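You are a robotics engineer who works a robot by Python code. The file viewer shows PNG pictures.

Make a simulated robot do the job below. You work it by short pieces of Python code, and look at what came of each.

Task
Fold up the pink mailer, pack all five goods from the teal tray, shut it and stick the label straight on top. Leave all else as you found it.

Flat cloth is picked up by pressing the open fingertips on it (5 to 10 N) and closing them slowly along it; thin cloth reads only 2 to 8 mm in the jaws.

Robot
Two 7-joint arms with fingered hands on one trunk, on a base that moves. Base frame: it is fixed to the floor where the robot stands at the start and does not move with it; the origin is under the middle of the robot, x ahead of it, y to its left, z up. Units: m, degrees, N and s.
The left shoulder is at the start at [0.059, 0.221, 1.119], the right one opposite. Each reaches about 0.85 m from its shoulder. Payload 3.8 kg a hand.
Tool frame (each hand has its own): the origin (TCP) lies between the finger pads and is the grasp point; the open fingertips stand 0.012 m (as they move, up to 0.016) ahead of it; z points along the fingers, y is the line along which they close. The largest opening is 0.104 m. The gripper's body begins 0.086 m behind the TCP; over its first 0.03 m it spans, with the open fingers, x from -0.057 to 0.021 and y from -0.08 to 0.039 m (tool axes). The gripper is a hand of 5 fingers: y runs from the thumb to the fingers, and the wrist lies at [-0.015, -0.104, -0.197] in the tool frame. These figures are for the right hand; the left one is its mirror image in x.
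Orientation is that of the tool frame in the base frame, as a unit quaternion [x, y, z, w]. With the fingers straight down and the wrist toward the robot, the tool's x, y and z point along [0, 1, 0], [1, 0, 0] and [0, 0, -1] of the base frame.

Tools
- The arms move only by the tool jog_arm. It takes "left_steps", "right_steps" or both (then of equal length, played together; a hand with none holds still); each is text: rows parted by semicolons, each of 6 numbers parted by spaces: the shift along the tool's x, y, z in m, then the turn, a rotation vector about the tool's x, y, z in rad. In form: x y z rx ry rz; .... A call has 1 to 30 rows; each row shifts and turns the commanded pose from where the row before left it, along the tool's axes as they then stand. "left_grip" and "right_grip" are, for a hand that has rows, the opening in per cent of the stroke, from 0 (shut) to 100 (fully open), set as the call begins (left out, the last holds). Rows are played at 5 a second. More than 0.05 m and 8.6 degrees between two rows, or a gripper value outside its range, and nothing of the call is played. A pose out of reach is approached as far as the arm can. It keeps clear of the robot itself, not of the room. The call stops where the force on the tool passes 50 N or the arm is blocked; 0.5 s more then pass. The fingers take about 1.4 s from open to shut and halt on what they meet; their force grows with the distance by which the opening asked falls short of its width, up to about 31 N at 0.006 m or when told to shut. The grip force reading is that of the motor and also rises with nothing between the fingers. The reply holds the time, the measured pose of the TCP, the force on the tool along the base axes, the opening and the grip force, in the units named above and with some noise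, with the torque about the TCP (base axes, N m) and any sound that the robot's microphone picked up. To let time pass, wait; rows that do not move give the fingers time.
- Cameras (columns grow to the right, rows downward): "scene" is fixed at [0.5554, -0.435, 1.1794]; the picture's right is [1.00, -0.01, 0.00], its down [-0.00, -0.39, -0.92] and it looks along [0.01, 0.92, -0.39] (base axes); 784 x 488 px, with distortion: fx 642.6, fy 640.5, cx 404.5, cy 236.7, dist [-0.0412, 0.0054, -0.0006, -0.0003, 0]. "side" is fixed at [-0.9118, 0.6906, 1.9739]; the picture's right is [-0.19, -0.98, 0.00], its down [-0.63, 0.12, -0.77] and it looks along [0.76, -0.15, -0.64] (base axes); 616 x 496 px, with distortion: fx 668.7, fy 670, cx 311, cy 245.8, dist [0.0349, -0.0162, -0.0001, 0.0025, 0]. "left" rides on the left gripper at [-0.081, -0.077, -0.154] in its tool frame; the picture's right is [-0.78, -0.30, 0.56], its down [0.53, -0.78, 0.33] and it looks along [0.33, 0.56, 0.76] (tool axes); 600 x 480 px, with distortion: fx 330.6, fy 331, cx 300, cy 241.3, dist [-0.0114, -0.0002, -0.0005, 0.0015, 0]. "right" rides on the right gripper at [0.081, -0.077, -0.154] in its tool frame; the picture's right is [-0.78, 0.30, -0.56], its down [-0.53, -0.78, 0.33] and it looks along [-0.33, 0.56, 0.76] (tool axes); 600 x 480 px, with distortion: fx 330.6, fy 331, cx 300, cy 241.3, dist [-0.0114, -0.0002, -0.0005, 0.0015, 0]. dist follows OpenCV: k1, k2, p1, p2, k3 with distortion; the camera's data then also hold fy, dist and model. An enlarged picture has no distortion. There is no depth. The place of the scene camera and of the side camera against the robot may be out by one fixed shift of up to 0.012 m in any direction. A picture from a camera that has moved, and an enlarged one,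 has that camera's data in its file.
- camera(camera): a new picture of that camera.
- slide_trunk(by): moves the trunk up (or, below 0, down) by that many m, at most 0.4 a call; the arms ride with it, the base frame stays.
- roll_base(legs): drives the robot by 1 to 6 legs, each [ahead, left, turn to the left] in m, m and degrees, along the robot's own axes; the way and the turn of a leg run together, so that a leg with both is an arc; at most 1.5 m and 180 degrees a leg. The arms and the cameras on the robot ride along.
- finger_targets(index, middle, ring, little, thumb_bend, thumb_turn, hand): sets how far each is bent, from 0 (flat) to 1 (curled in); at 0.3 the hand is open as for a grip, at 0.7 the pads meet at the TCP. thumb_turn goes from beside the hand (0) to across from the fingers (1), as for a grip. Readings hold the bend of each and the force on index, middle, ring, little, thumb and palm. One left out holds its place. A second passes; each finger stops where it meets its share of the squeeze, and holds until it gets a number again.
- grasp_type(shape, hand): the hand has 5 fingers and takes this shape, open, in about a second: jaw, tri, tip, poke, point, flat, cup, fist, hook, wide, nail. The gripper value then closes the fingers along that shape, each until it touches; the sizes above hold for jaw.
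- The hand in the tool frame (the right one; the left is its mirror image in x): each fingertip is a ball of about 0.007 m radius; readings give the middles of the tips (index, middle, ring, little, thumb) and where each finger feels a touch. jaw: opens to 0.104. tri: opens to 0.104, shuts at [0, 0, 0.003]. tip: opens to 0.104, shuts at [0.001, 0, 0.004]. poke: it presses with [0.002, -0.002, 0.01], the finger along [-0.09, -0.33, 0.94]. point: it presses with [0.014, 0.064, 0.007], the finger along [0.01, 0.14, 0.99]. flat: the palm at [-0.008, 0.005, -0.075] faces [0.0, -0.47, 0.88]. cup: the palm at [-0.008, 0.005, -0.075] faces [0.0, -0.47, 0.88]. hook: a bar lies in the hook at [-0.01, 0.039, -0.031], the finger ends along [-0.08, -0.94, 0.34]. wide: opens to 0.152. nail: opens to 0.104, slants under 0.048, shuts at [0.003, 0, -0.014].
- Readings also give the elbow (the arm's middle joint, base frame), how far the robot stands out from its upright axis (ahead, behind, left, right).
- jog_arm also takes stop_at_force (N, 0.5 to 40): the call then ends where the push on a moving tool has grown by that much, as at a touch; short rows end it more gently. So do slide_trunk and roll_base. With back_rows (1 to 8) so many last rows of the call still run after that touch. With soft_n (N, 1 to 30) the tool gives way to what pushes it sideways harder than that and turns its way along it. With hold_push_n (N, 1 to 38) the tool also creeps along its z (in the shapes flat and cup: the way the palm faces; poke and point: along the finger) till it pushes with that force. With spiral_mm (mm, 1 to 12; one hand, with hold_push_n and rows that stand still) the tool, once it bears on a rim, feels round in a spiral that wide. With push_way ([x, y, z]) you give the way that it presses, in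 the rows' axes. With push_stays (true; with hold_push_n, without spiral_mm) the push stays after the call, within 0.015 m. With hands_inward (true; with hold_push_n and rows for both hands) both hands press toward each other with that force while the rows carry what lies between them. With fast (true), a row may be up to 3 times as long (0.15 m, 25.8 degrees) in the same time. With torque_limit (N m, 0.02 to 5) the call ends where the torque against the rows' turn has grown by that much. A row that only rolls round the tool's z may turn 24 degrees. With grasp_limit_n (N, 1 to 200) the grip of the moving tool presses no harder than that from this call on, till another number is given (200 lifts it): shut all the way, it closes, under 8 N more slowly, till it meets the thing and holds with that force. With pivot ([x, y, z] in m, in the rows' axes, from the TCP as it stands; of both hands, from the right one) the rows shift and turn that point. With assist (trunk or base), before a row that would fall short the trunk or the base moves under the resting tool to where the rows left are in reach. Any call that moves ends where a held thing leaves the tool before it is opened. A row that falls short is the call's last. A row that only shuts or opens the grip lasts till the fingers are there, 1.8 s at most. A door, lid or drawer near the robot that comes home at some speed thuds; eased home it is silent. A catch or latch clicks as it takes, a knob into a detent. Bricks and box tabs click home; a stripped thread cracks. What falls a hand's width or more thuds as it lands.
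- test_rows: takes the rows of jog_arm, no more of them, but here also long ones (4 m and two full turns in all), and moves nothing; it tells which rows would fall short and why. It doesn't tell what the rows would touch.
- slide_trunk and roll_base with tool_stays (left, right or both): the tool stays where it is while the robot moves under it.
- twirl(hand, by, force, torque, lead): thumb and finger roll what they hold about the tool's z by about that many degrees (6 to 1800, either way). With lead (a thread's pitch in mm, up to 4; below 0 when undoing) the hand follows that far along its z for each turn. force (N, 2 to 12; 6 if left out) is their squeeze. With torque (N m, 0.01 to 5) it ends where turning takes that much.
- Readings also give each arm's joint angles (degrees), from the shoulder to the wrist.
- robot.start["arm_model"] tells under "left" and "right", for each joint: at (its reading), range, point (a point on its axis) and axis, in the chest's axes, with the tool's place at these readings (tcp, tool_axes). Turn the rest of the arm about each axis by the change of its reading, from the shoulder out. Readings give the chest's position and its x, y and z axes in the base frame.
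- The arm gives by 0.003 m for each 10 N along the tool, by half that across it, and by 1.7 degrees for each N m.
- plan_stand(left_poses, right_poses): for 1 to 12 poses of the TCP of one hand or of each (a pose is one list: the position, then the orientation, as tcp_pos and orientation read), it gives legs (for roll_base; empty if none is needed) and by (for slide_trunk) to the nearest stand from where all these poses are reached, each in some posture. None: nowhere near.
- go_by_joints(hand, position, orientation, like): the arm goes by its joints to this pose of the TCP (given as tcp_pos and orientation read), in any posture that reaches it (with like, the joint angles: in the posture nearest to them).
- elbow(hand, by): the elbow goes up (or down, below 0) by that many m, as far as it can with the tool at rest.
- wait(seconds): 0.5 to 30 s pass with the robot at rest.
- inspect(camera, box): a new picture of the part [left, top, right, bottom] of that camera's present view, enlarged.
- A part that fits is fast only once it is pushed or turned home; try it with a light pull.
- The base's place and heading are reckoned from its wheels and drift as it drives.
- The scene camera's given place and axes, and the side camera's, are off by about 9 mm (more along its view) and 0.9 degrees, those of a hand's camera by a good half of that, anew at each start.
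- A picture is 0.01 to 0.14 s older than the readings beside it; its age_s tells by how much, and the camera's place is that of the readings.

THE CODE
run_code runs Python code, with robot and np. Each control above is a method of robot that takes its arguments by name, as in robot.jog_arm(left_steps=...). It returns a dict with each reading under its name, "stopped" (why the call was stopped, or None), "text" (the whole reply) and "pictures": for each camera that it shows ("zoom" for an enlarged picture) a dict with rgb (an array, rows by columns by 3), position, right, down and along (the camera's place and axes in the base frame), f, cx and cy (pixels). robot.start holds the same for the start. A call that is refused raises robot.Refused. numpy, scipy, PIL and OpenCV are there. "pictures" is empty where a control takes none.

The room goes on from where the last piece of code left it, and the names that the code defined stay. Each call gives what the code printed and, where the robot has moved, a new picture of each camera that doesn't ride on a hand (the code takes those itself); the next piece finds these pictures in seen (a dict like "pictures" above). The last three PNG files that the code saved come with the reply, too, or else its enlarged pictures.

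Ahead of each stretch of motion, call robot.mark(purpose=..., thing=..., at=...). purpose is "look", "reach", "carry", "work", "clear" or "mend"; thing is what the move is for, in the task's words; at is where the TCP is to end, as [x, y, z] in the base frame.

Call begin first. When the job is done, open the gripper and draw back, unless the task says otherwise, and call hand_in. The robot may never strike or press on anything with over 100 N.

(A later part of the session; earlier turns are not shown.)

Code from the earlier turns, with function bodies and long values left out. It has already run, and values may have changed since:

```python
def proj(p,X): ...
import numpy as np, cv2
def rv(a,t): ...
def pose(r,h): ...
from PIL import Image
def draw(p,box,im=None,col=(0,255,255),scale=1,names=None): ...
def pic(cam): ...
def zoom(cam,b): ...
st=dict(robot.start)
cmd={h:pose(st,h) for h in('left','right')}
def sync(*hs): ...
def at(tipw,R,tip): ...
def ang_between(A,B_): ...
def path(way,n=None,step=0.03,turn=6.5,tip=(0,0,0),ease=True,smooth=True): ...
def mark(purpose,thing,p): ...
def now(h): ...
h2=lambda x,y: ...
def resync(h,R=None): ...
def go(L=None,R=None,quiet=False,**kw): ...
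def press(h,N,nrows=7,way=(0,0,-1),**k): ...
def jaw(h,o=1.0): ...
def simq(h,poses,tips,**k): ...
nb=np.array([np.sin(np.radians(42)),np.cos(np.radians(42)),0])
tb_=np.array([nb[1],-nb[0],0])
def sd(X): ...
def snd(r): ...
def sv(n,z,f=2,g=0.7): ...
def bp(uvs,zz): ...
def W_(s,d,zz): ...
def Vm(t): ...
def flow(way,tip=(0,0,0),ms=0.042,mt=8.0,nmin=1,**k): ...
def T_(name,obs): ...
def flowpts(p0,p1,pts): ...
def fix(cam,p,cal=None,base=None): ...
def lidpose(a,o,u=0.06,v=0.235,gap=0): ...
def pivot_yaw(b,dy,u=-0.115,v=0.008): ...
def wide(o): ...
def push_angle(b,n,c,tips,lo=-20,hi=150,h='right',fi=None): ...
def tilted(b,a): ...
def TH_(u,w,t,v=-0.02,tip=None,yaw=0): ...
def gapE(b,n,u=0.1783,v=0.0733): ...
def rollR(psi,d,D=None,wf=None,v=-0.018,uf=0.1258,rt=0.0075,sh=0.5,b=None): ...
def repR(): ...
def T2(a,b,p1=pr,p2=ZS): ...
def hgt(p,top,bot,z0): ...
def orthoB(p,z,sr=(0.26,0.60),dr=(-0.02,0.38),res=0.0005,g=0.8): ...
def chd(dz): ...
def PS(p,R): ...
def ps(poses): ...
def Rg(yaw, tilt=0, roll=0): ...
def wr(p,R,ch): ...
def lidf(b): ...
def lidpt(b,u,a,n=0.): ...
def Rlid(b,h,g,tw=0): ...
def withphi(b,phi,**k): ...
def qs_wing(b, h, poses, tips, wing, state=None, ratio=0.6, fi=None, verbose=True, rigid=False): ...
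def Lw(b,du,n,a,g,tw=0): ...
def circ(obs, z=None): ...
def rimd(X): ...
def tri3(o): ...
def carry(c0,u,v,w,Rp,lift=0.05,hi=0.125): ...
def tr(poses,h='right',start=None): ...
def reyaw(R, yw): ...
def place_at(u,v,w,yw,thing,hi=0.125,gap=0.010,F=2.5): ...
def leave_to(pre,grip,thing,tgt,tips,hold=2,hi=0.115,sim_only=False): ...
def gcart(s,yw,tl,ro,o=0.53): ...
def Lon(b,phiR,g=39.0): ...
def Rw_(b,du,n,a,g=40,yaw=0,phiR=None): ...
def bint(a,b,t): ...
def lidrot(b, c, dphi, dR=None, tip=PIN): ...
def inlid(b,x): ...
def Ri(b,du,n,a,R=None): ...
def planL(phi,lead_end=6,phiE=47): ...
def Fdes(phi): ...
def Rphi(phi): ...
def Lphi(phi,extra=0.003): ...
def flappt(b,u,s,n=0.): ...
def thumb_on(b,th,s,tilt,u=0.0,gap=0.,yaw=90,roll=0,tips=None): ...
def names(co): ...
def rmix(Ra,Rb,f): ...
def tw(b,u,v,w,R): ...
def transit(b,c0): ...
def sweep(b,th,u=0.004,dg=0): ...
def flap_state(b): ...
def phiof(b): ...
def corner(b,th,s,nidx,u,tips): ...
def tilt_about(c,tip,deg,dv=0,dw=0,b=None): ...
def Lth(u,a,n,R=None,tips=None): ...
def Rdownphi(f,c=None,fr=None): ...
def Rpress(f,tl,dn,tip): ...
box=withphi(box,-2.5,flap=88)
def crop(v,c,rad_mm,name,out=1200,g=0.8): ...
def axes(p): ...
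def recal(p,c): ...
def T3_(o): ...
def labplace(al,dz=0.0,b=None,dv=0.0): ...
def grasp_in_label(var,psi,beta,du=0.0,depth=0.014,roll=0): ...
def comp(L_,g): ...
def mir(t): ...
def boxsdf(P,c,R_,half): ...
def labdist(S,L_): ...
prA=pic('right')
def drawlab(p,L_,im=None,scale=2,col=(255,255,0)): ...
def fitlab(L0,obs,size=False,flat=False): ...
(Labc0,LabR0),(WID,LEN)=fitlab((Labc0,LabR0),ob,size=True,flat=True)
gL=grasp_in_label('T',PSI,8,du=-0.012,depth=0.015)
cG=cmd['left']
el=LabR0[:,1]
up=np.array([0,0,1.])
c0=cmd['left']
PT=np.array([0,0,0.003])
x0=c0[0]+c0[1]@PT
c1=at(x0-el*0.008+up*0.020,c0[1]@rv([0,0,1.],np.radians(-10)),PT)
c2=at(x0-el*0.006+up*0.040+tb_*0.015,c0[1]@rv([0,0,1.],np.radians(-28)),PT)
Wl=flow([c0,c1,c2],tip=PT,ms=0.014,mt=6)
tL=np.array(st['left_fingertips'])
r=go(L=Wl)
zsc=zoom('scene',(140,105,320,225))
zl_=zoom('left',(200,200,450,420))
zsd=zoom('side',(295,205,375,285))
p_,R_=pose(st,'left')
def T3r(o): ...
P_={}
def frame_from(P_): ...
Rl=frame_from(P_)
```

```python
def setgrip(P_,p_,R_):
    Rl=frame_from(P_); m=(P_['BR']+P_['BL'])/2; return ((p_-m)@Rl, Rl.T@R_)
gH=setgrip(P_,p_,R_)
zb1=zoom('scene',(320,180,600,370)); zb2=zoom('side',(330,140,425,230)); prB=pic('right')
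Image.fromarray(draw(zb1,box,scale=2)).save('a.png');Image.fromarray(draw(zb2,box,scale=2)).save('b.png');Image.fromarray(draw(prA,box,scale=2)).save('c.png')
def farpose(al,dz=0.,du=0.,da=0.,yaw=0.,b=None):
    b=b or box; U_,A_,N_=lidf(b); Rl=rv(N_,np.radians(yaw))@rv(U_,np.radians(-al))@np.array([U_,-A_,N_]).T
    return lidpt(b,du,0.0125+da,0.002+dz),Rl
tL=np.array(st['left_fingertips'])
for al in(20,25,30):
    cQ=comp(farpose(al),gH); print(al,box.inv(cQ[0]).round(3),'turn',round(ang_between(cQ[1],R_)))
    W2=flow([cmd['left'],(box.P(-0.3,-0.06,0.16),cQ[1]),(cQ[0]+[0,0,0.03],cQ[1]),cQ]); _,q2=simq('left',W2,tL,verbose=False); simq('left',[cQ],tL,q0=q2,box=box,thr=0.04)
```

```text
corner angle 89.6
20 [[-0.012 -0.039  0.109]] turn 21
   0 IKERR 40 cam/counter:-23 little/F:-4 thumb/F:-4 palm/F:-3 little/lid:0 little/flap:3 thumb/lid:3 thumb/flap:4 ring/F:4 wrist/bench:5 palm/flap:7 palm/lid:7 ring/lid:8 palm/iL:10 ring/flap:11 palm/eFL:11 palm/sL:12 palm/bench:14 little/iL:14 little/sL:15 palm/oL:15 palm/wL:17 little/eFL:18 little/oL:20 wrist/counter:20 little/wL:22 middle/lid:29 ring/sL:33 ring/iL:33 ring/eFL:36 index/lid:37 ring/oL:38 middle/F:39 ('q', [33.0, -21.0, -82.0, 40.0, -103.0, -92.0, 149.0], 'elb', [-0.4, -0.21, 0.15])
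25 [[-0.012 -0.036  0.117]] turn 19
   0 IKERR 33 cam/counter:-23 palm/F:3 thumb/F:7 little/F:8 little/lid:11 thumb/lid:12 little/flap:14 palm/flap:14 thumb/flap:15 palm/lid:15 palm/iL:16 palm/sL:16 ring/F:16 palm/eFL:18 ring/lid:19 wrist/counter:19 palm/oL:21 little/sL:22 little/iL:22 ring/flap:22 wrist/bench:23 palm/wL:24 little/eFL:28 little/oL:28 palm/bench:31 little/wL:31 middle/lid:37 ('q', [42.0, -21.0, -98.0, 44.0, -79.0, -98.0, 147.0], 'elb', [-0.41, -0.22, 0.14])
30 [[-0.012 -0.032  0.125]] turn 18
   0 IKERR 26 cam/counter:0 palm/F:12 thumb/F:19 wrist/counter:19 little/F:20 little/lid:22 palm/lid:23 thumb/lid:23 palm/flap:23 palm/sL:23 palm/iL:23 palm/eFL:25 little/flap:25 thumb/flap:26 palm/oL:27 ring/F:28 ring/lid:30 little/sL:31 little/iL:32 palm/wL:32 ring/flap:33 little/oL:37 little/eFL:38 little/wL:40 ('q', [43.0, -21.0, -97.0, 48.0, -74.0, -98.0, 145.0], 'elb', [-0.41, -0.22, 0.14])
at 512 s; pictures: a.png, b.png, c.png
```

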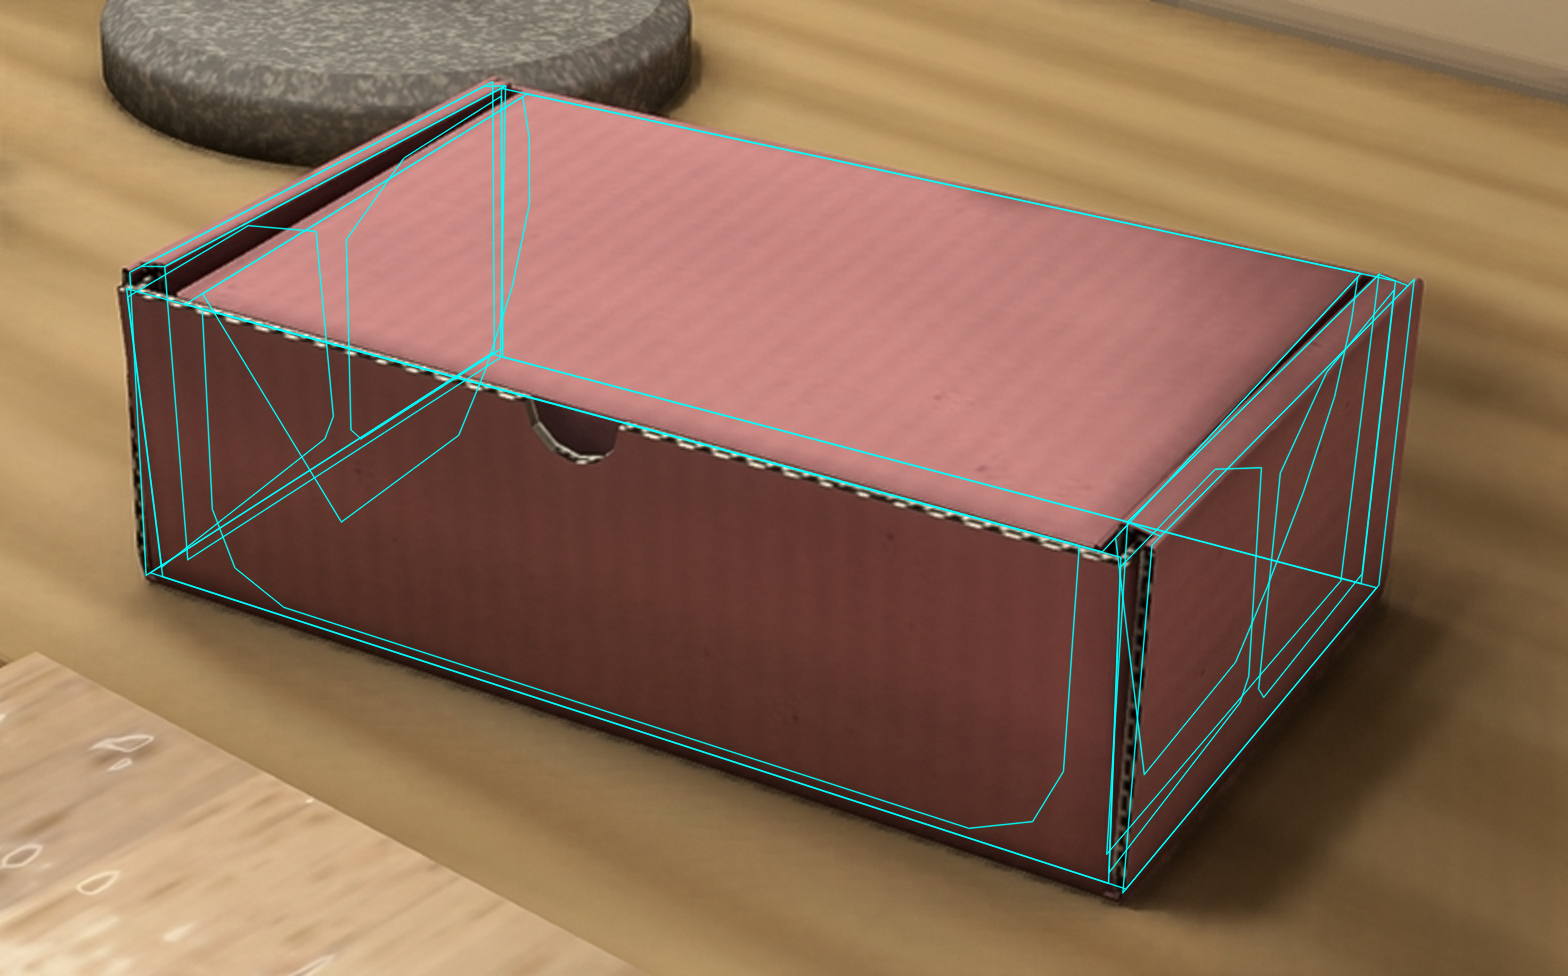

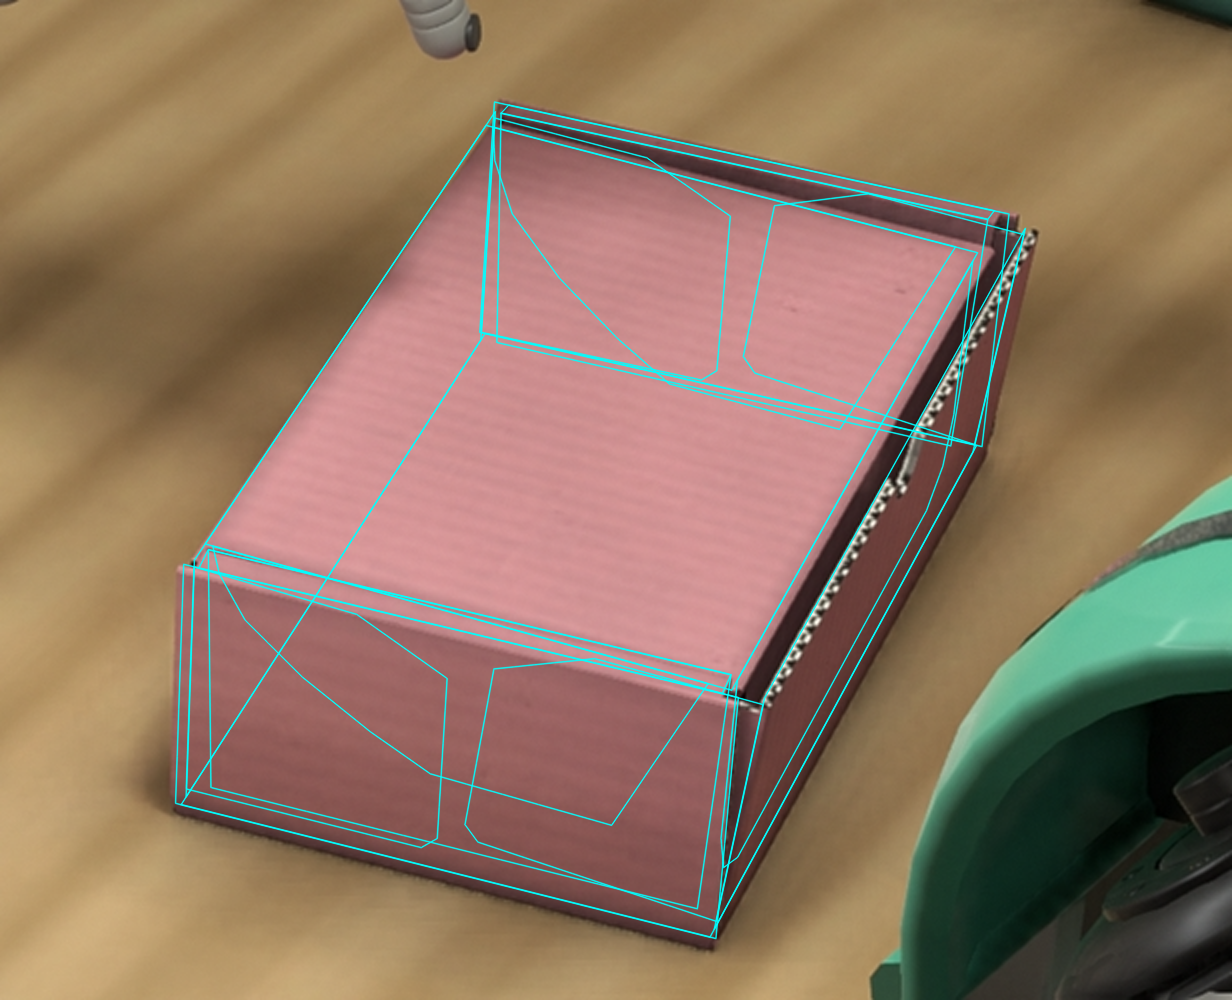

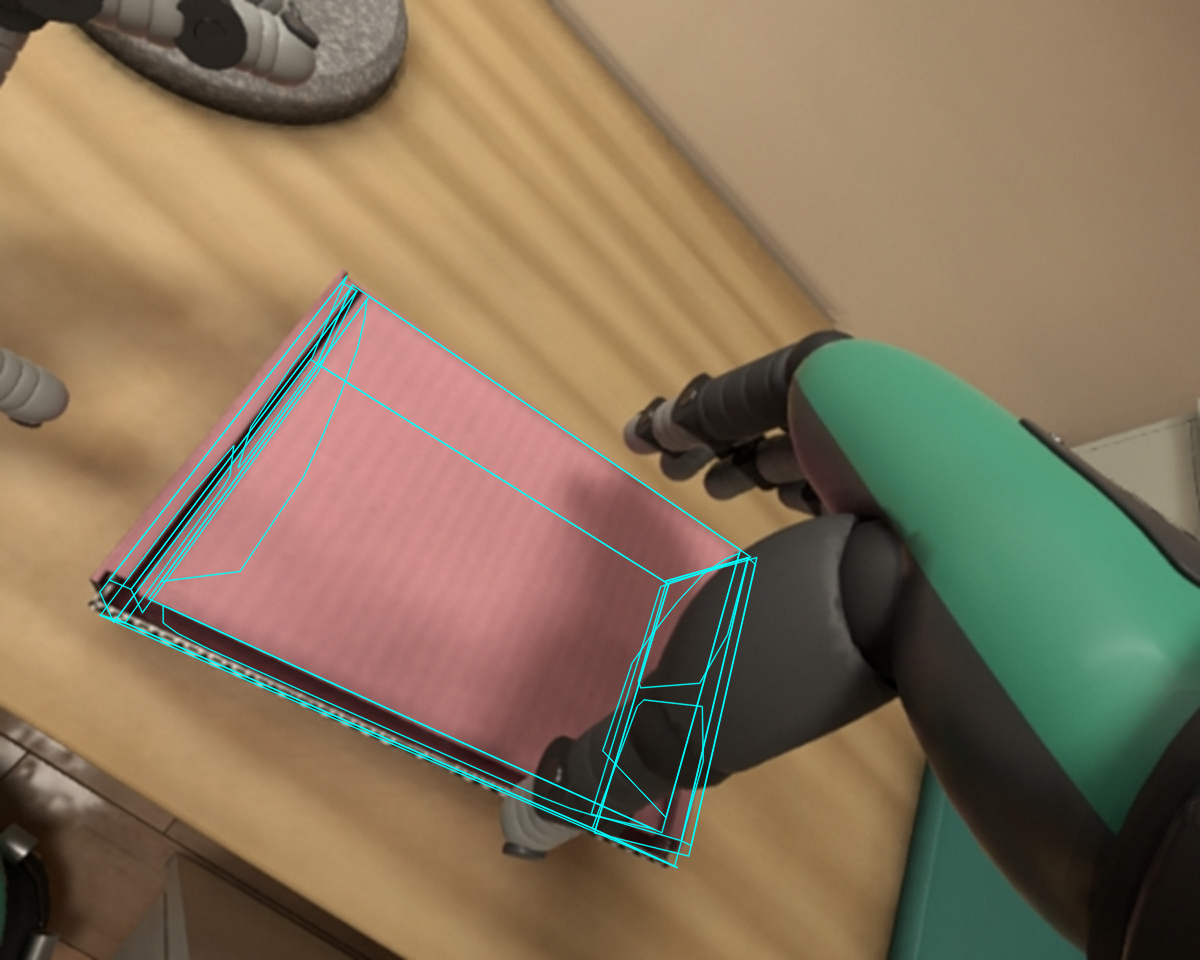

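```python
def shifted(b,ds,dd=0.,dyaw=0):
    c=b.copy(); c.c=b.c+tb_*ds+nb*dd; return c
for ds,dd in[(0,0),(-0.06,0.02)]:
  b_=shifted(box,ds,dd)
  for al in(35,42,50):
    cQ=comp(farpose(al,b=b_),gH); w_=cQ[0]+cQ[1]@np.array([0.015,-0.104,-0.197]); print('ds',ds,'al',al,b_.inv(cQ[0]).round(3),'wrist',sd(w_).round(3),w_[2].round(3))
    W2=flow([cmd['left'],(box.P(-0.3,-0.06,0.175),rmix(R_,cQ[1],0.5)),(cQ[0]+[0,0,0.03],cQ[1]),cQ],ms=0.045); _,q2=simq('left',W2,tL,verbose=False); simq('left',[cQ],tL,q0=q2,box=b_,thr=0.04)
    print('   ',tr(W2,'left'))
```

```text
ds 0 al 35 [[-0.012 -0.028  0.133]] wrist [[-0.089 -0.094]] 0.883
   0 IKERR 18 wrist/counter:18 cam/counter:20 palm/F:21 thumb/F:31 palm/sL:31 palm/iL:31 palm/lid:31 little/F:31 little/lid:32 palm/flap:32 palm/eFL:33 thumb/lid:34 palm/oL:35 little/flap:36 thumb/flap:37 ring/F:40 ('q', [36.0, -21.0, -84.0, 52.0, -86.0, -91.0, 141.0], 'elb', [-0.4, -0.19, 0.17])
     row 13, 14, 16 (row 13: the arm would meet the robot's body; short by 0.012 m and 1.0 degrees; the last pose is in reach with the trunk moved by -0.1
ds 0 al 42 [[-0.012 -0.02   0.143]] wrist [[-0.089 -0.094]] 0.919
   0 IKERR 3 wrist/counter:19 fore/counter:35 palm/F:35 ('q', [44.0, -21.0, -90.0, 58.0, -68.0, -95.0, 140.0], 'elb', [-0.4, -0.19, 0.17])
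     row 13, 16 (row 13: the arm would meet the robot's body; short by 0.006 m and 0.0 degrees; the last pose is in reach with the trunk moved by -0.1 m; 
ds 0 al 50 [[-0.012 -0.01   0.153]] wrist [[-0.09  -0.089]] 0.958
   0  wrist/counter:35 ('q', [46.0, -21.0, -87.0, 64.0, -60.0, -94.0, 135.0], 'elb', [-0.4, -0.18, 0.17])
     row 14 (row 14: the arm would meet the robot's body; short by 0.005 m and 1.0 degrees; the last pose is in reach with the trunk moved by -0.1 m; with
ds -0.06 al 35 [[-0.012 -0.028  0.133]] wrist [[-0.149 -0.074]] 0.883
   0  palm/F:21 thumb/F:31 palm/sL:31 palm/iL:31 palm/lid:31 little/F:31 little/lid:32 palm/flap:32 palm/eFL:33 thumb/lid:34 palm/oL:35 little/flap:36 thumb/flap:37 ring/F:40 ('q', [44.0, -10.0, -93.0, 66.0, -72.0, -98.0, 141.0], 'elb', [-0.44, -0.16, 0.15])
    OK
ds -0.06 al 42 [[-0.012 -0.02   0.143]] wrist [[-0.149 -0.074]] 0.919
   0  palm/F:35 ('q', [45.0, -8.0, -90.0, 74.0, -66.0, -97.0, 137.0], 'elb', [-0.45, -0.15, 0.15])
    OK
ds -0.06 al 50 [[-0.012 -0.01   0.153]] wrist [[-0.15  -0.069]] 0.958
   0   ('q', [47.0, -7.0, -87.0, 80.0, -58.0, -96.0, 133.0], 'elb', [-0.45, -0.14, 0.16])
    OK
at 512 s; pictures: scene, side
```

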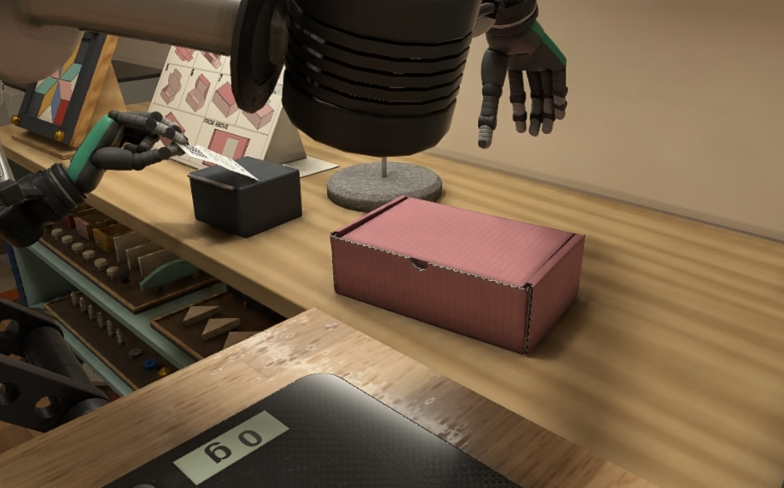

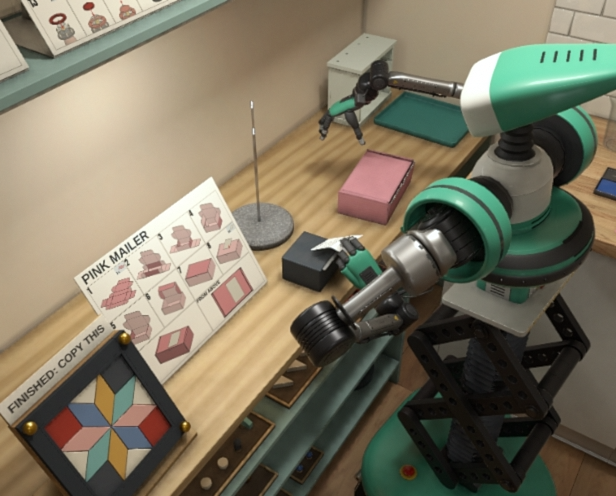

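```python
t08=np.array(jaw('right',0.08)); print(t08.round(4))
def Rtop(b,u,a,h,tilt=-6,roll=0,yaw=90,tips=None):
    tips=t08 if tips is None else tips; R_=b.Rh(yaw,tilt,roll); U_,A_,N_=lidf(b)
    low=min((R_@t)@N_-r_ for t,r_ in zip(tips,[0.007,0.007,0.007,0.007,0.009]))
    ref=R_@((tips[0]+tips[1])/2); return lidpt(b,u,a,0.0015+h)-N_*low-(ref-N_*(ref@N_)),R_
for roll in(0,5,-5):
    c=Rtop(box,0,0.06,0,roll=roll); print(roll,[round(1000*(inlid(box,c[0]+c[1]@t)[2]-0.0015-r_),1) for t,r_ in zip(t08,[0.007,0.007,0.007,0.007,0.009])])
sync('right')
cA=Rtop(box,0.0,0.064,0.003)
Wr=flow([cmd['right'],(cA[0]+box.R@np.array([0,0.012,0.04]),cA[1]),cA],ms=0.025)
sh=-0.07*tb_+0.02*nb
Wd=path([cA,(cA[0]+sh,cA[1])],n=8)
print(len(Wr),tr(Wr+Wd,'right')); _=simq('right',Wr+Wd,t08,other=now('left'),thr=0.03)
```

```text
[[ 0.006   0.0112  0.0051]
 [-0.011   0.0112  0.0052]
 [-0.0271  0.0122  0.0012]
 [-0.0421  0.0138 -0.0114]
 [ 0.     -0.0122  0.0041]]
0 [np.float64(0.1), np.float64(-0.0), np.float64(3.8), np.float64(16.0), np.float64(2.5)]
5 [np.float64(1.6), np.float64(0.0), np.float64(2.4), np.float64(13.2), np.float64(3.5)]
-5 [np.float64(0.0), np.float64(1.4), np.float64(6.6), np.float64(20.0), np.float64(2.9)]
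8 OK
   15   ('q', [66.0, 56.0, -68.0, 112.0, -125.0, 68.0, -141.0], 'elb', [0.12, -0.34, 0.29])
at 512 s; pictures: scene, side
```

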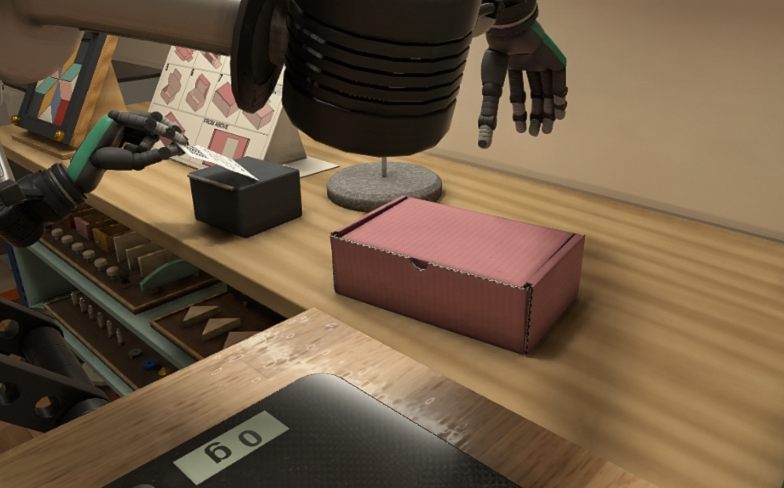

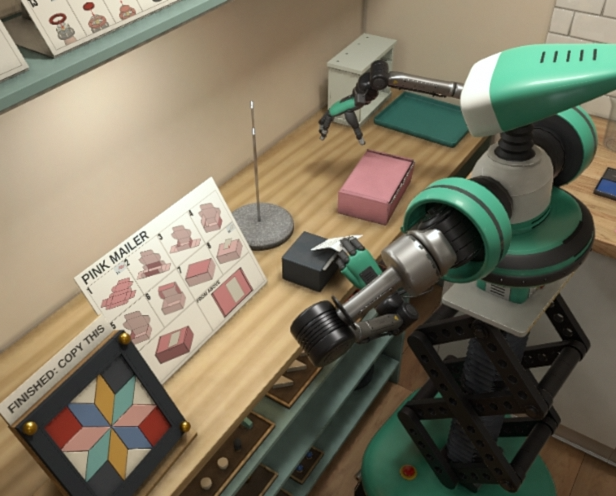

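```python
cA=Rtop(box,0.0,0.060,0.002,tilt=-1)
Wr=flow([cmd['right'],(cA[0]+box.R@np.array([0,0.012,0.04]),cA[1]),cA],ms=0.022)
mark('reach','pink mailer',cA[0])
r=go(R=Wr,right_grip=8)
mark('carry','pink mailer',cA[0]+sh)
r=press('right',7,nrows=4)
print(st['right_finger forces'])
c0=cmd['right']; Wd=path([c0,(c0[0]+sh,c0[1])],n=8)
r=go(R=Wd,hold_push_n=7,push_way=[round(float(x),3) for x in c0[1].T@np.array([0,0,-1.])])
b_=shifted(box,-0.07,0.02)
zb1=zoom('scene',(270,160,550,350)); zb2=zoom('side',(315,150,410,240))
Image.fromarray(draw(zb1,b_,scale=2)).save('a.png');Image.fromarray(draw(zb2,b_,scale=2)).save('b.png')
```

```text
t 514.5 stopped: None
  left {'tcp_pos': [0.2773, 0.3786, 0.9563], 'wrist_force': [0.6, 0.1, -0.2], 'torque': [-0.02, 0.03, 0.01], 'width': 0.0, 'finger forces': [5.0, 4.6, 0.0, 0.0, 11.8, 0.0]}
  right {'tcp_pos': [0.6229, 0.2107, 0.9129], 'wrist_force': [0.2, -0.4, -0.8], 'torque': [-0.01, 0.01, -0.02], 'width': 0.0096, 'finger forces': [0.0, 0.0, 0.1, 0.0, 0.0, 0.1]}
  + left_touch [[-0.0054, -0.0002, 0.0014], [0.0077, -0.0001, 0.0056], None, None, [-0.0005, 0.0005, 0.0033]]
  + right joints allow a turn about the tool's z of [330.0, -10.0]
  err right [-1.6  1.5  0. ] 0.5 elbow [0.5209, -0.2061, 1.1344] [61.4, 69.4, -66.2, 116.4, -123.3, 56.9, -145.6]
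t 515.8 stopped: None
  left {'tcp_pos': [0.2755, 0.3787, 0.9549], 'wrist_force': [-0.5, 0.0, -0.3], 'torque': [0.01, 0.0, 0.03], 'width': 0.0, 'finger forces': [5.1, 4.6, 0.0, 0.0, 11.9, 0.0]}
  right {'tcp_pos': [0.6267, 0.2111, 0.9079], 'wrist_force': [1.7, -0.3, 7.6], 'torque': [0.01, -0.02, -0.01], 'width': 0.0083, 'finger forces': [6.2, 1.2, 0.0, 0.0, 0.1, 0.1]}
  + left_mean force [-0.24, 0.03, 0.14]
  + left_touch [[-0.0056, -0.0006, 0.0013], [0.0074, -0.0005, 0.0053], None, None, [0.0002, 0.0012, 0.0029]]
  + right_mean force [0.72, 0.2, 3.84]
  + right_touch [[0.0101, 0.0101, 0.0109], [-0.007, 0.0085, 0.011], None, None, None]
  + right joints allow a turn about the tool's z of [330.0, -10.0]
  err right [ 2.2  1.9 -5. ] 0.4 elbow [0.5185, -0.2032, 1.1319] [60.7, 69.2, -66.4, 115.8, -124.3, 55.8, -145.4]
[6.2, 1.2, 0.0, 0.0, 0.1, 0.1]
t 517.9 stopped: None
  left {'tcp_pos': [0.276, 0.377, 0.9546], 'wrist_force': [0.1, 0.3, -0.9], 'torque': [-0.01, 0.0, 0.0], 'width': 0.0, 'finger forces': [4.7, 4.8, 0.0, 0.1, 11.8, 0.0]}
  right {'tcp_pos': [0.587, 0.2701, 0.9074], 'wrist_force': [1.2, -3.7, 8.4], 'torque': [0.08, -0.02, -0.05], 'width': 0.0083, 'finger forces': [8.1, 0.2, 0.1, 0.0, 0.1, 0.1]}
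  + left_touch [[-0.0065, -0.0004, -0.0007], [0.0072, 0.0004, 0.0061], None, None, [0.0014, -0.0002, 0.0025]]
  + right_touch [[0.0096, 0.0109, 0.0122], None, None, None, None]
  + right joints allow a turn about the tool's z of [320.0, -20.0]
  err right [-0.8 -2.7  1.8] 0.7 elbow [0.5307, -0.1512, 1.107] [62.4, 57.3, -67.5, 114.8, -132.0, 63.7, -137.4]
at 518 s; pictures: scene, side, a.png, b.png
```

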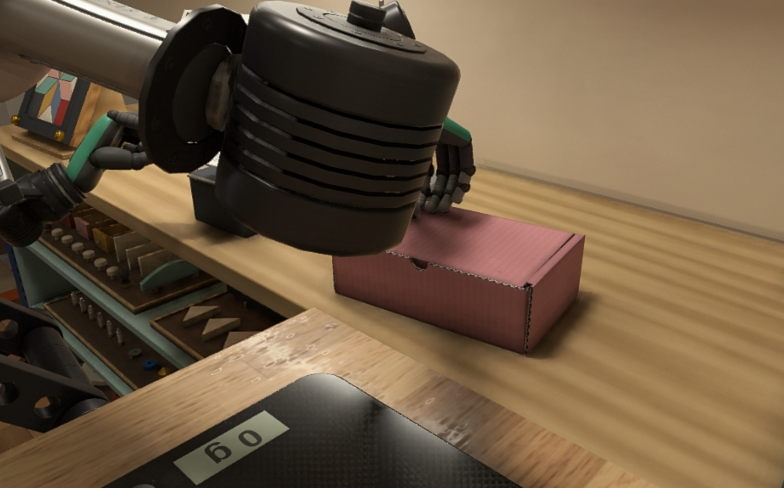

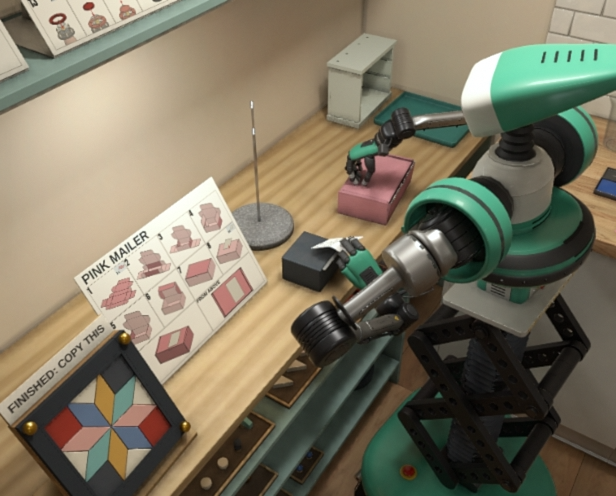

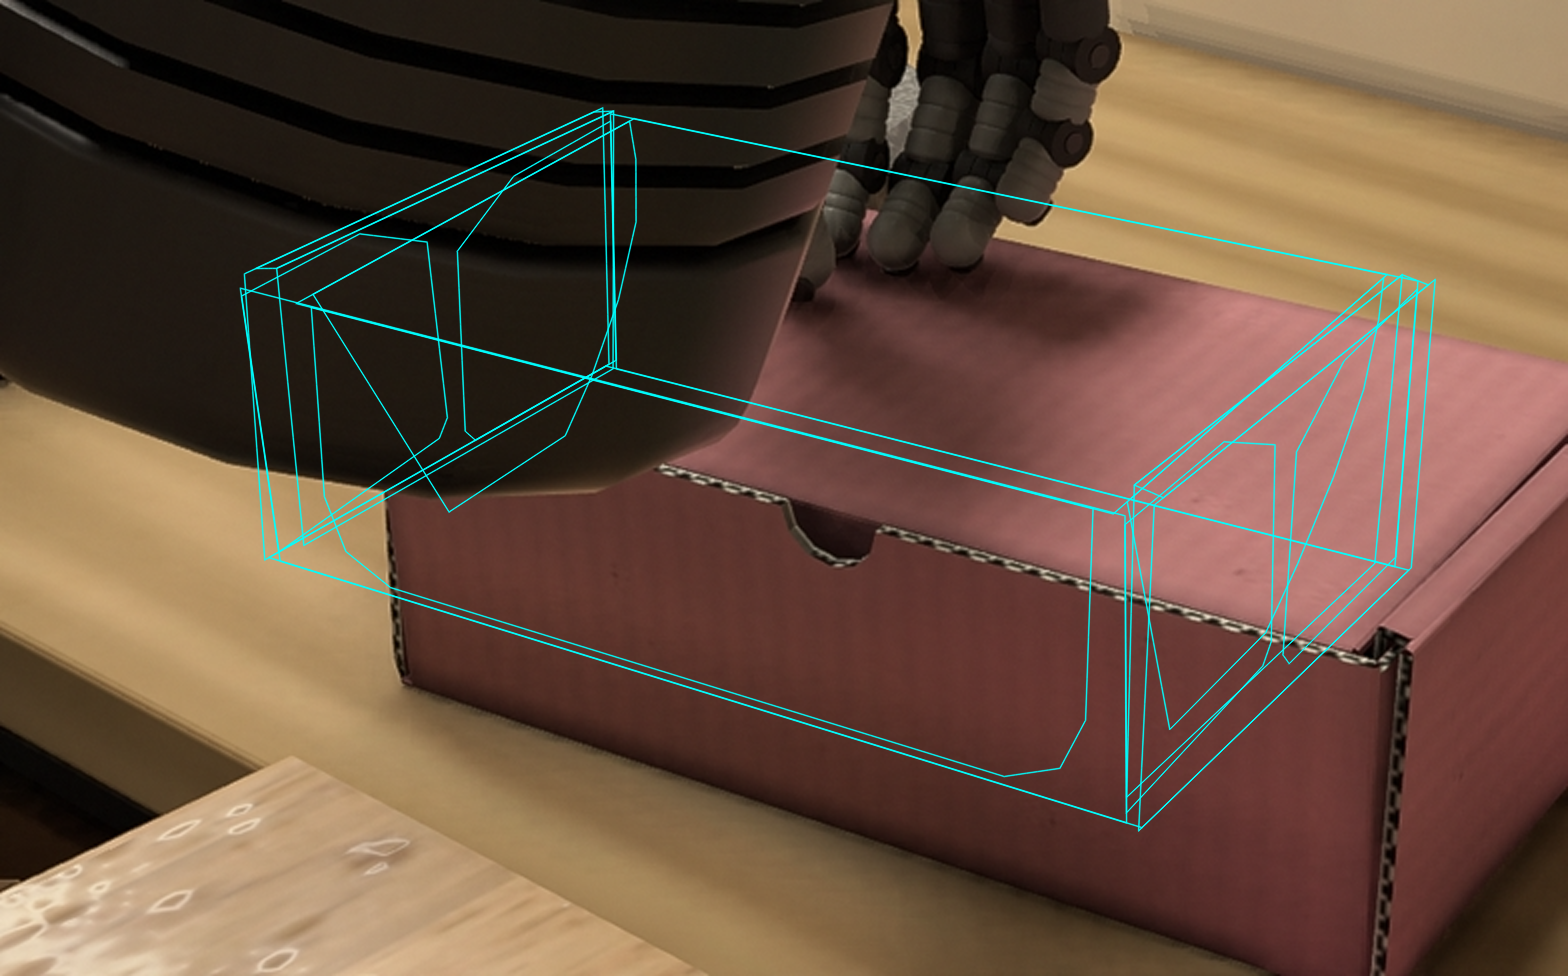

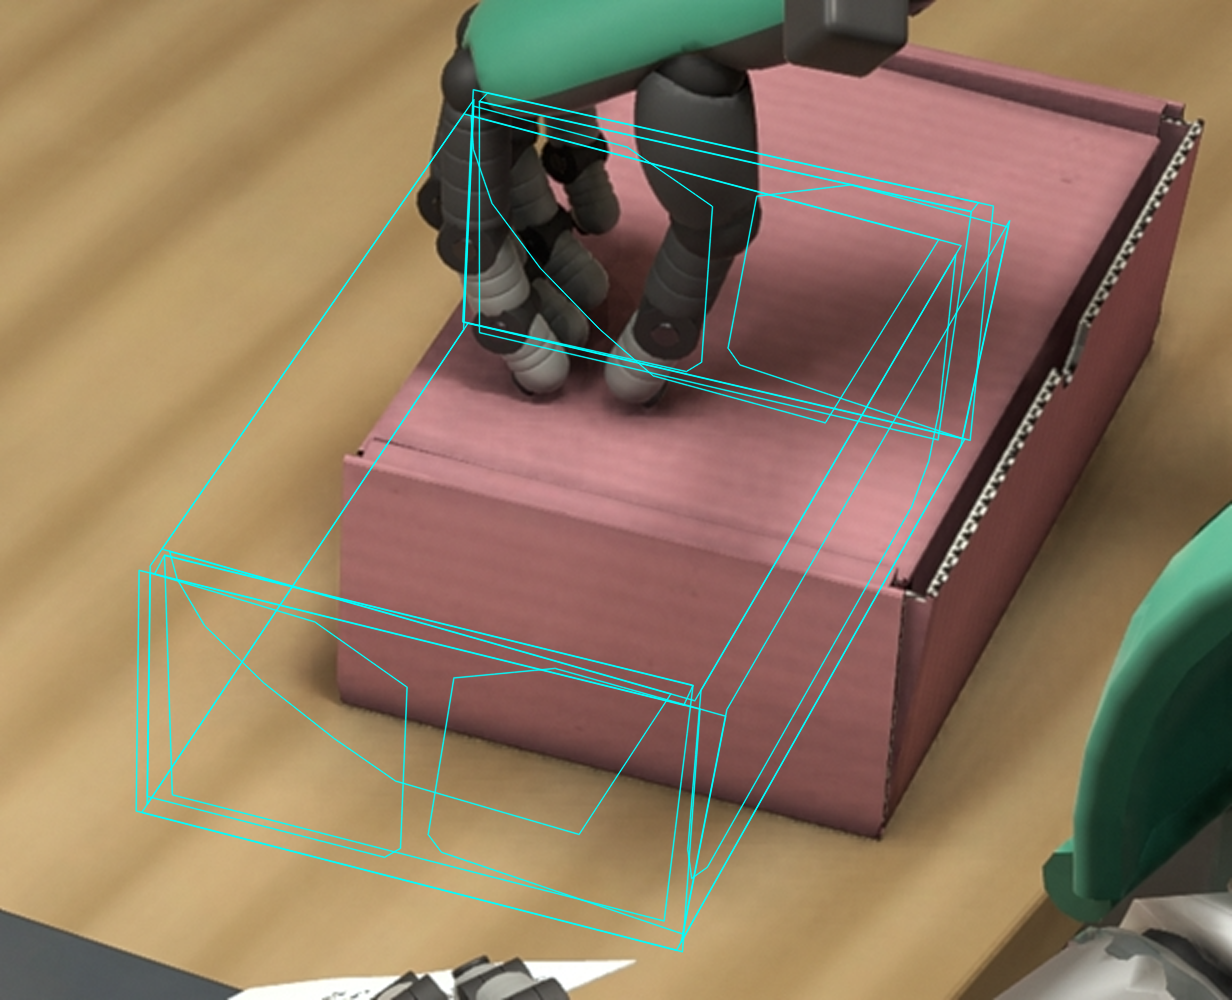

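```python
sync('right'); c0=cmd['right']; print(box.inv(c0[0]).round(3))
t90=np.array(jaw('right',0.88))
cB=Rtop(box,-0.062,0.017,0.003,tilt=2.0,tips=t90)
print([ (inlid(box,cB[0]+cB[1]@t)*1000).round(1).tolist() for t in t90[[0,1,4]]])
mid=((c0[0]+cB[0])/2+up*0.010,rmix(c0[1],cB[1],0.5))
Wr=path([c0,(c0[0]+up*0.010,c0[1]),(cB[0]+up*0.007,cB[1]),cB],n=7,ease=False)
Wd=path([cB,(cB[0]+sh,cB[1])],n=8)
print(tr(Wr+Wd,'right')); _=simq('right',Wr+Wd,t90,other=now('left'),thr=0.04)
mark('mend','pink mailer',cB[0])
r=go(R=Wr,right_grip=88)
r=press('right',9,nrows=4)
print(st['right_finger forces'])
```

```text
[[-0.067  0.029  0.083]]
[[-70.5, 17.0, 12.4], [-53.5, 17.0, 11.5], [-64.5, 123.5, 14.3]]
OK
   14   ('q', [62.0, 50.0, -69.0, 119.0, -140.0, 69.0, -129.0], 'elb', [0.1, -0.33, 0.27])
t 519.7 stopped: None
  left {'tcp_pos': [0.2775, 0.379, 0.9553], 'wrist_force': [-0.8, -0.3, -0.1], 'torque': [-0.01, -0.01, 0.0], 'width': 0.0, 'finger forces': [4.7, 4.7, 0.0, 0.1, 11.7, 0.0]}
  right {'tcp_pos': [0.5728, 0.2468, 0.9116], 'wrist_force': [-0.4, -0.1, -1.1], 'torque': [0.01, 0.01, 0.04], 'width': 0.0933, 'finger forces': [0.0, 0.0, 0.0, 0.0, 0.0, 0.1]}
  + left_touch [[-0.0057, 0.0005, 0.0001], [0.0073, -0.0009, 0.0059], None, None, [0.0005, -0.0001, 0.0031]]
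  + right joints allow a turn about the tool's z of [320.0, -20.0]
  err right [-0.7  2.4 -2.6] 0.4 elbow [0.5237, -0.181, 1.1163] [59.8, 64.0, -66.9, 122.4, -134.0, 60.7, -134.7]
t 520.7 stopped: None
  left {'tcp_pos': [0.2761, 0.3781, 0.9547], 'wrist_force': [0.3, -0.6, 0.9], 'torque': [-0.02, 0.01, 0.0], 'width': 0.0, 'finger forces': [5.0, 4.9, 0.1, 0.0, 11.5, 0.0]}
  right {'tcp_pos': [0.5729, 0.2458, 0.9068], 'wrist_force': [-1.8, -1.6, 7.9], 'torque': [0.26, -0.26, -0.05], 'width': 0.0924, 'finger forces': [0.0, 7.7, 0.1, 0.0, 0.7, 0.0]}
  + left_mean force [-0.07, 0.1, -0.29]
  + left_touch [[-0.0053, -0.0002, 0.0014], [0.0071, 0.0002, 0.0063], None, None, [-0.0001, -0.0009, 0.003]]
  + right_mean force [-0.1, -0.52, 3.84]
  + right_touch [None, [-0.0092, 0.0536, 0.0106], None, None, [-0.0007, -0.0543, 0.01]]
  + right joints allow a turn about the tool's z of [320.0, -20.0]
  err right [-0.6  1.4 -7.4] 0.4 elbow [0.524, -0.1829, 1.1146] [58.8, 64.1, -67.2, 122.3, -135.8, 59.4, -134.1]
[0.0, 7.7, 0.1, 0.0, 0.7, 0.0]
at 521 s; pictures: scene, side
```

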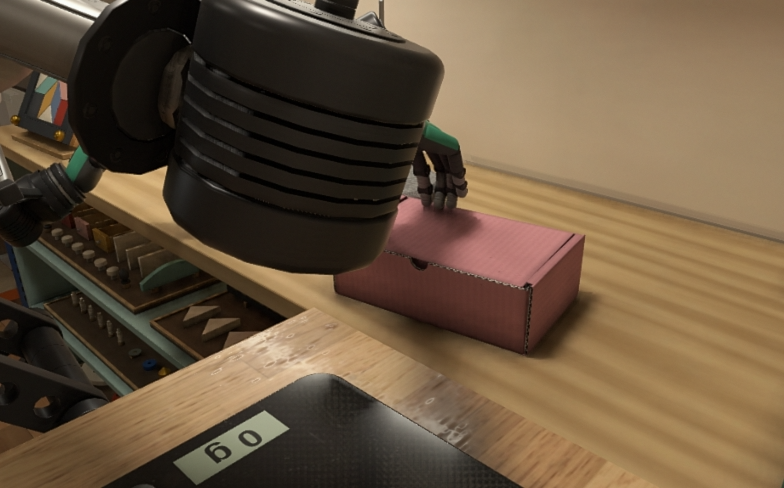

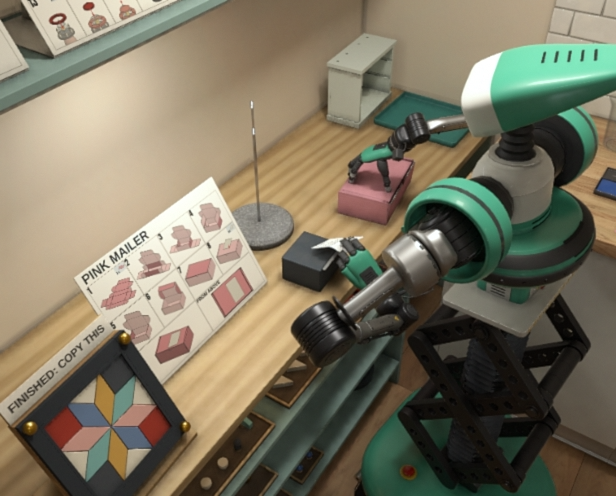

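```python
c0=cmd['right']; R1=rv(box.R[:,0],np.radians(1.0))@c0[1]
Wd=[(c0[0],R1)]+[(c0[0]+sh*f,R1) for f in(0.04,0.14,0.27,0.38)]
pw=[round(float(x),3) for x in c0[1].T@np.array([0,0,-1.])]
mark('carry','pink mailer',c0[0]+sh)
r=go(R=Wd,hold_push_n=11,push_way=pw); print(st['right_finger forces'])
b_=shifted(box,-0.07*0.38,0.02*0.38)
zb2=zoom('side',(315,145,415,235)); Image.fromarray(draw(zb2,b_,scale=2)).save('b.png')
```

```text
t 522.2 stopped: None
  left {'tcp_pos': [0.2764, 0.3778, 0.9548], 'wrist_force': [-0.6, -0.6, -0.1], 'torque': [0.0, -0.01, 0.0], 'width': 0.0, 'finger forces': [5.0, 4.9, 0.1, 0.0, 11.7, 0.0]}
  right {'tcp_pos': [0.5608, 0.2671, 0.9064], 'wrist_force': [2.1, -4.2, 11.7], 'torque': [-0.01, -0.13, -0.04], 'width': 0.0915, 'finger forces': [0.0, 6.8, 0.1, 0.0, 4.3, 0.0]}
  + left_touch [[-0.0063, 0.0, 0.0007], [0.007, -0.0001, 0.0062], None, None, [-0.0003, -0.0003, 0.0036]]
  + right_touch [None, [-0.0087, 0.0566, 0.0112], None, None, [-0.0007, -0.0586, 0.009]]
  + right joints allow a turn about the tool's z of [320.0, -20.0]
  err right [ 2.3 -2.4  2. ] 0.2 elbow [0.528, -0.1632, 1.1008] [59.1, 59.6, -67.7, 121.7, -139.2, 62.2, -131.2]
[0.0, 6.8, 0.1, 0.0, 4.3, 0.0]
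at 522 s; pictures: scene, side, b.png
```

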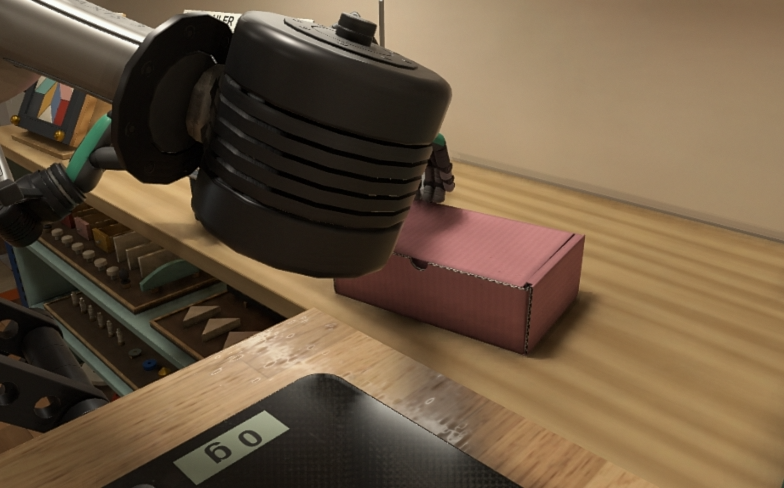

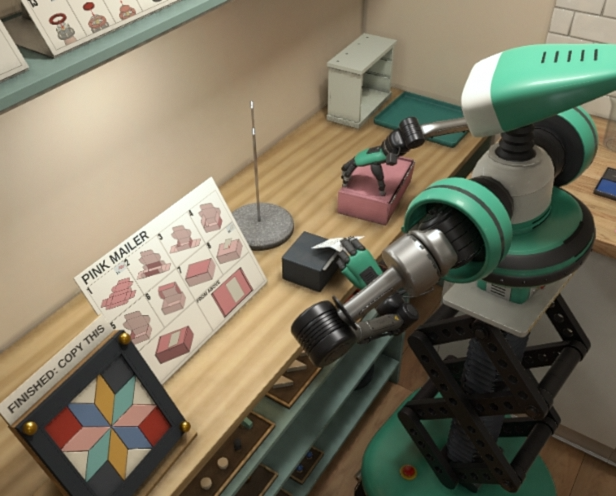

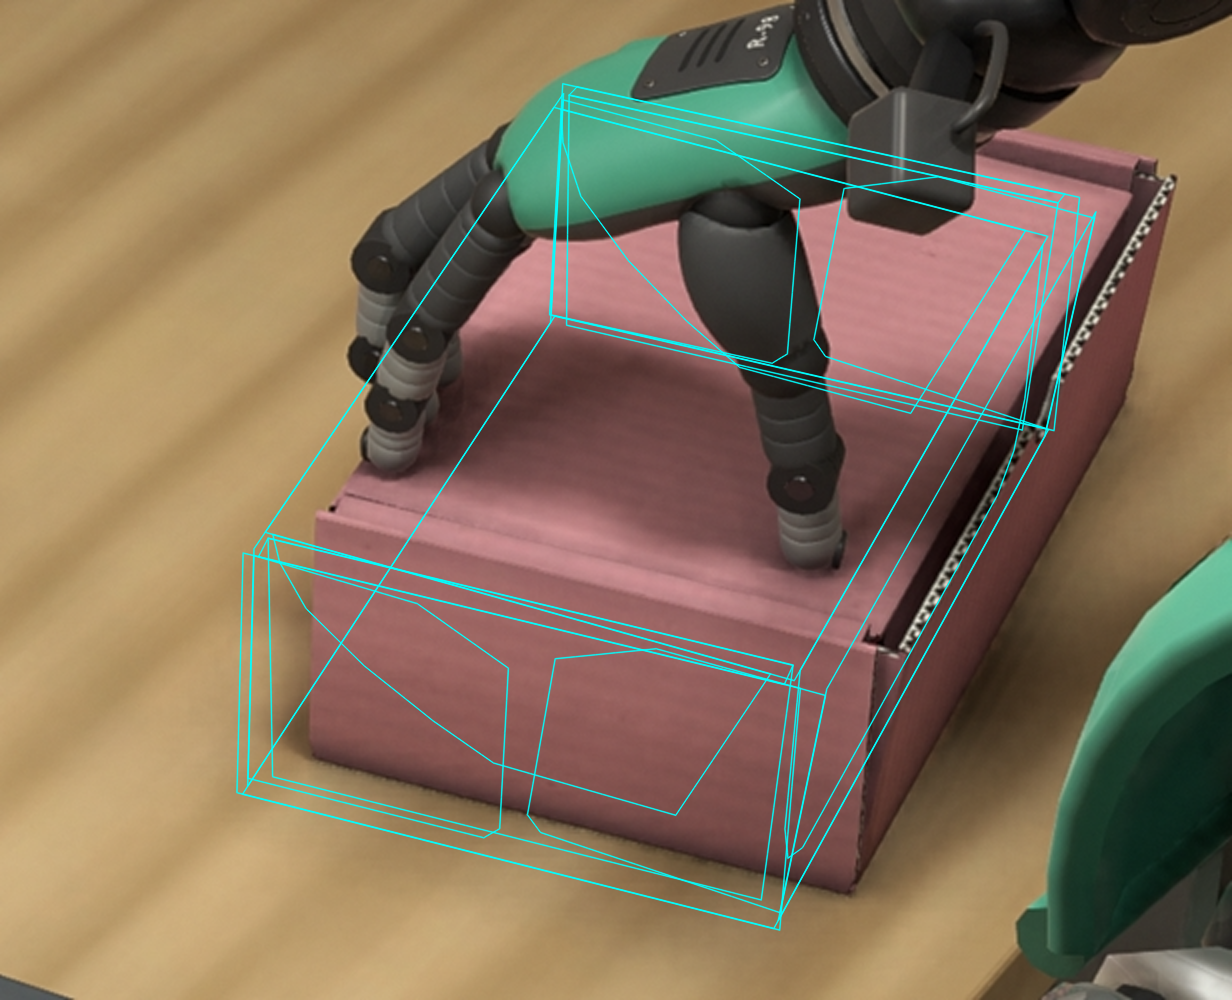

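```python
resync('right'); p_R,R_R=pose(st,'right'); cmd['right']=(p_R-np.array(st['right_wrist_force'])*0.0004,cmd['right'][1]); c0=cmd['right']
Rp0=box.Rh(87,0,0); Rp1=box.Rh(81,0,0)
cS=(box.P(0.1415,0.0,0.058),Rp0)
wy=[c0,(c0[0]+up*0.022+box.R[:,0]*0.012,c0[1]),(box.P(0.03,0,0.108),rmix(c0[1],Rp0,0.6)),(box.P(0.128,0,0.103),Rp0),(box.P(0.144,0,0.08),Rp0),cS]
Wr=flow(wy,ms=0.035)
cE=(box.P(0.131,0,0.058)-0.068*tb_+0.016*nb,Rp1)
Wp=path([cS,cE],n=9)
t90=np.array(jaw('right',0.88))
print(len(Wr),tr(Wr+Wp,'right')); _,qq_=simq('right',Wr,t90,box=box,other=now('left'),thr=0.008); _=simq('right',Wp,t90,q0=qq_,thr=0.02)
```

```text
11 OK
   10  thumb/oR:7 index/oR:8 ('q', [70.0, 75.0, -79.0, 96.0, -104.0, 41.0, -169.0], 'elb', [0.14, -0.43, 0.33])
   8   ('q', [70.0, 68.0, -79.0, 103.0, -124.0, 48.0, -143.0], 'elb', [0.14, -0.39, 0.32])
at 522 s; pictures: scene, side
```

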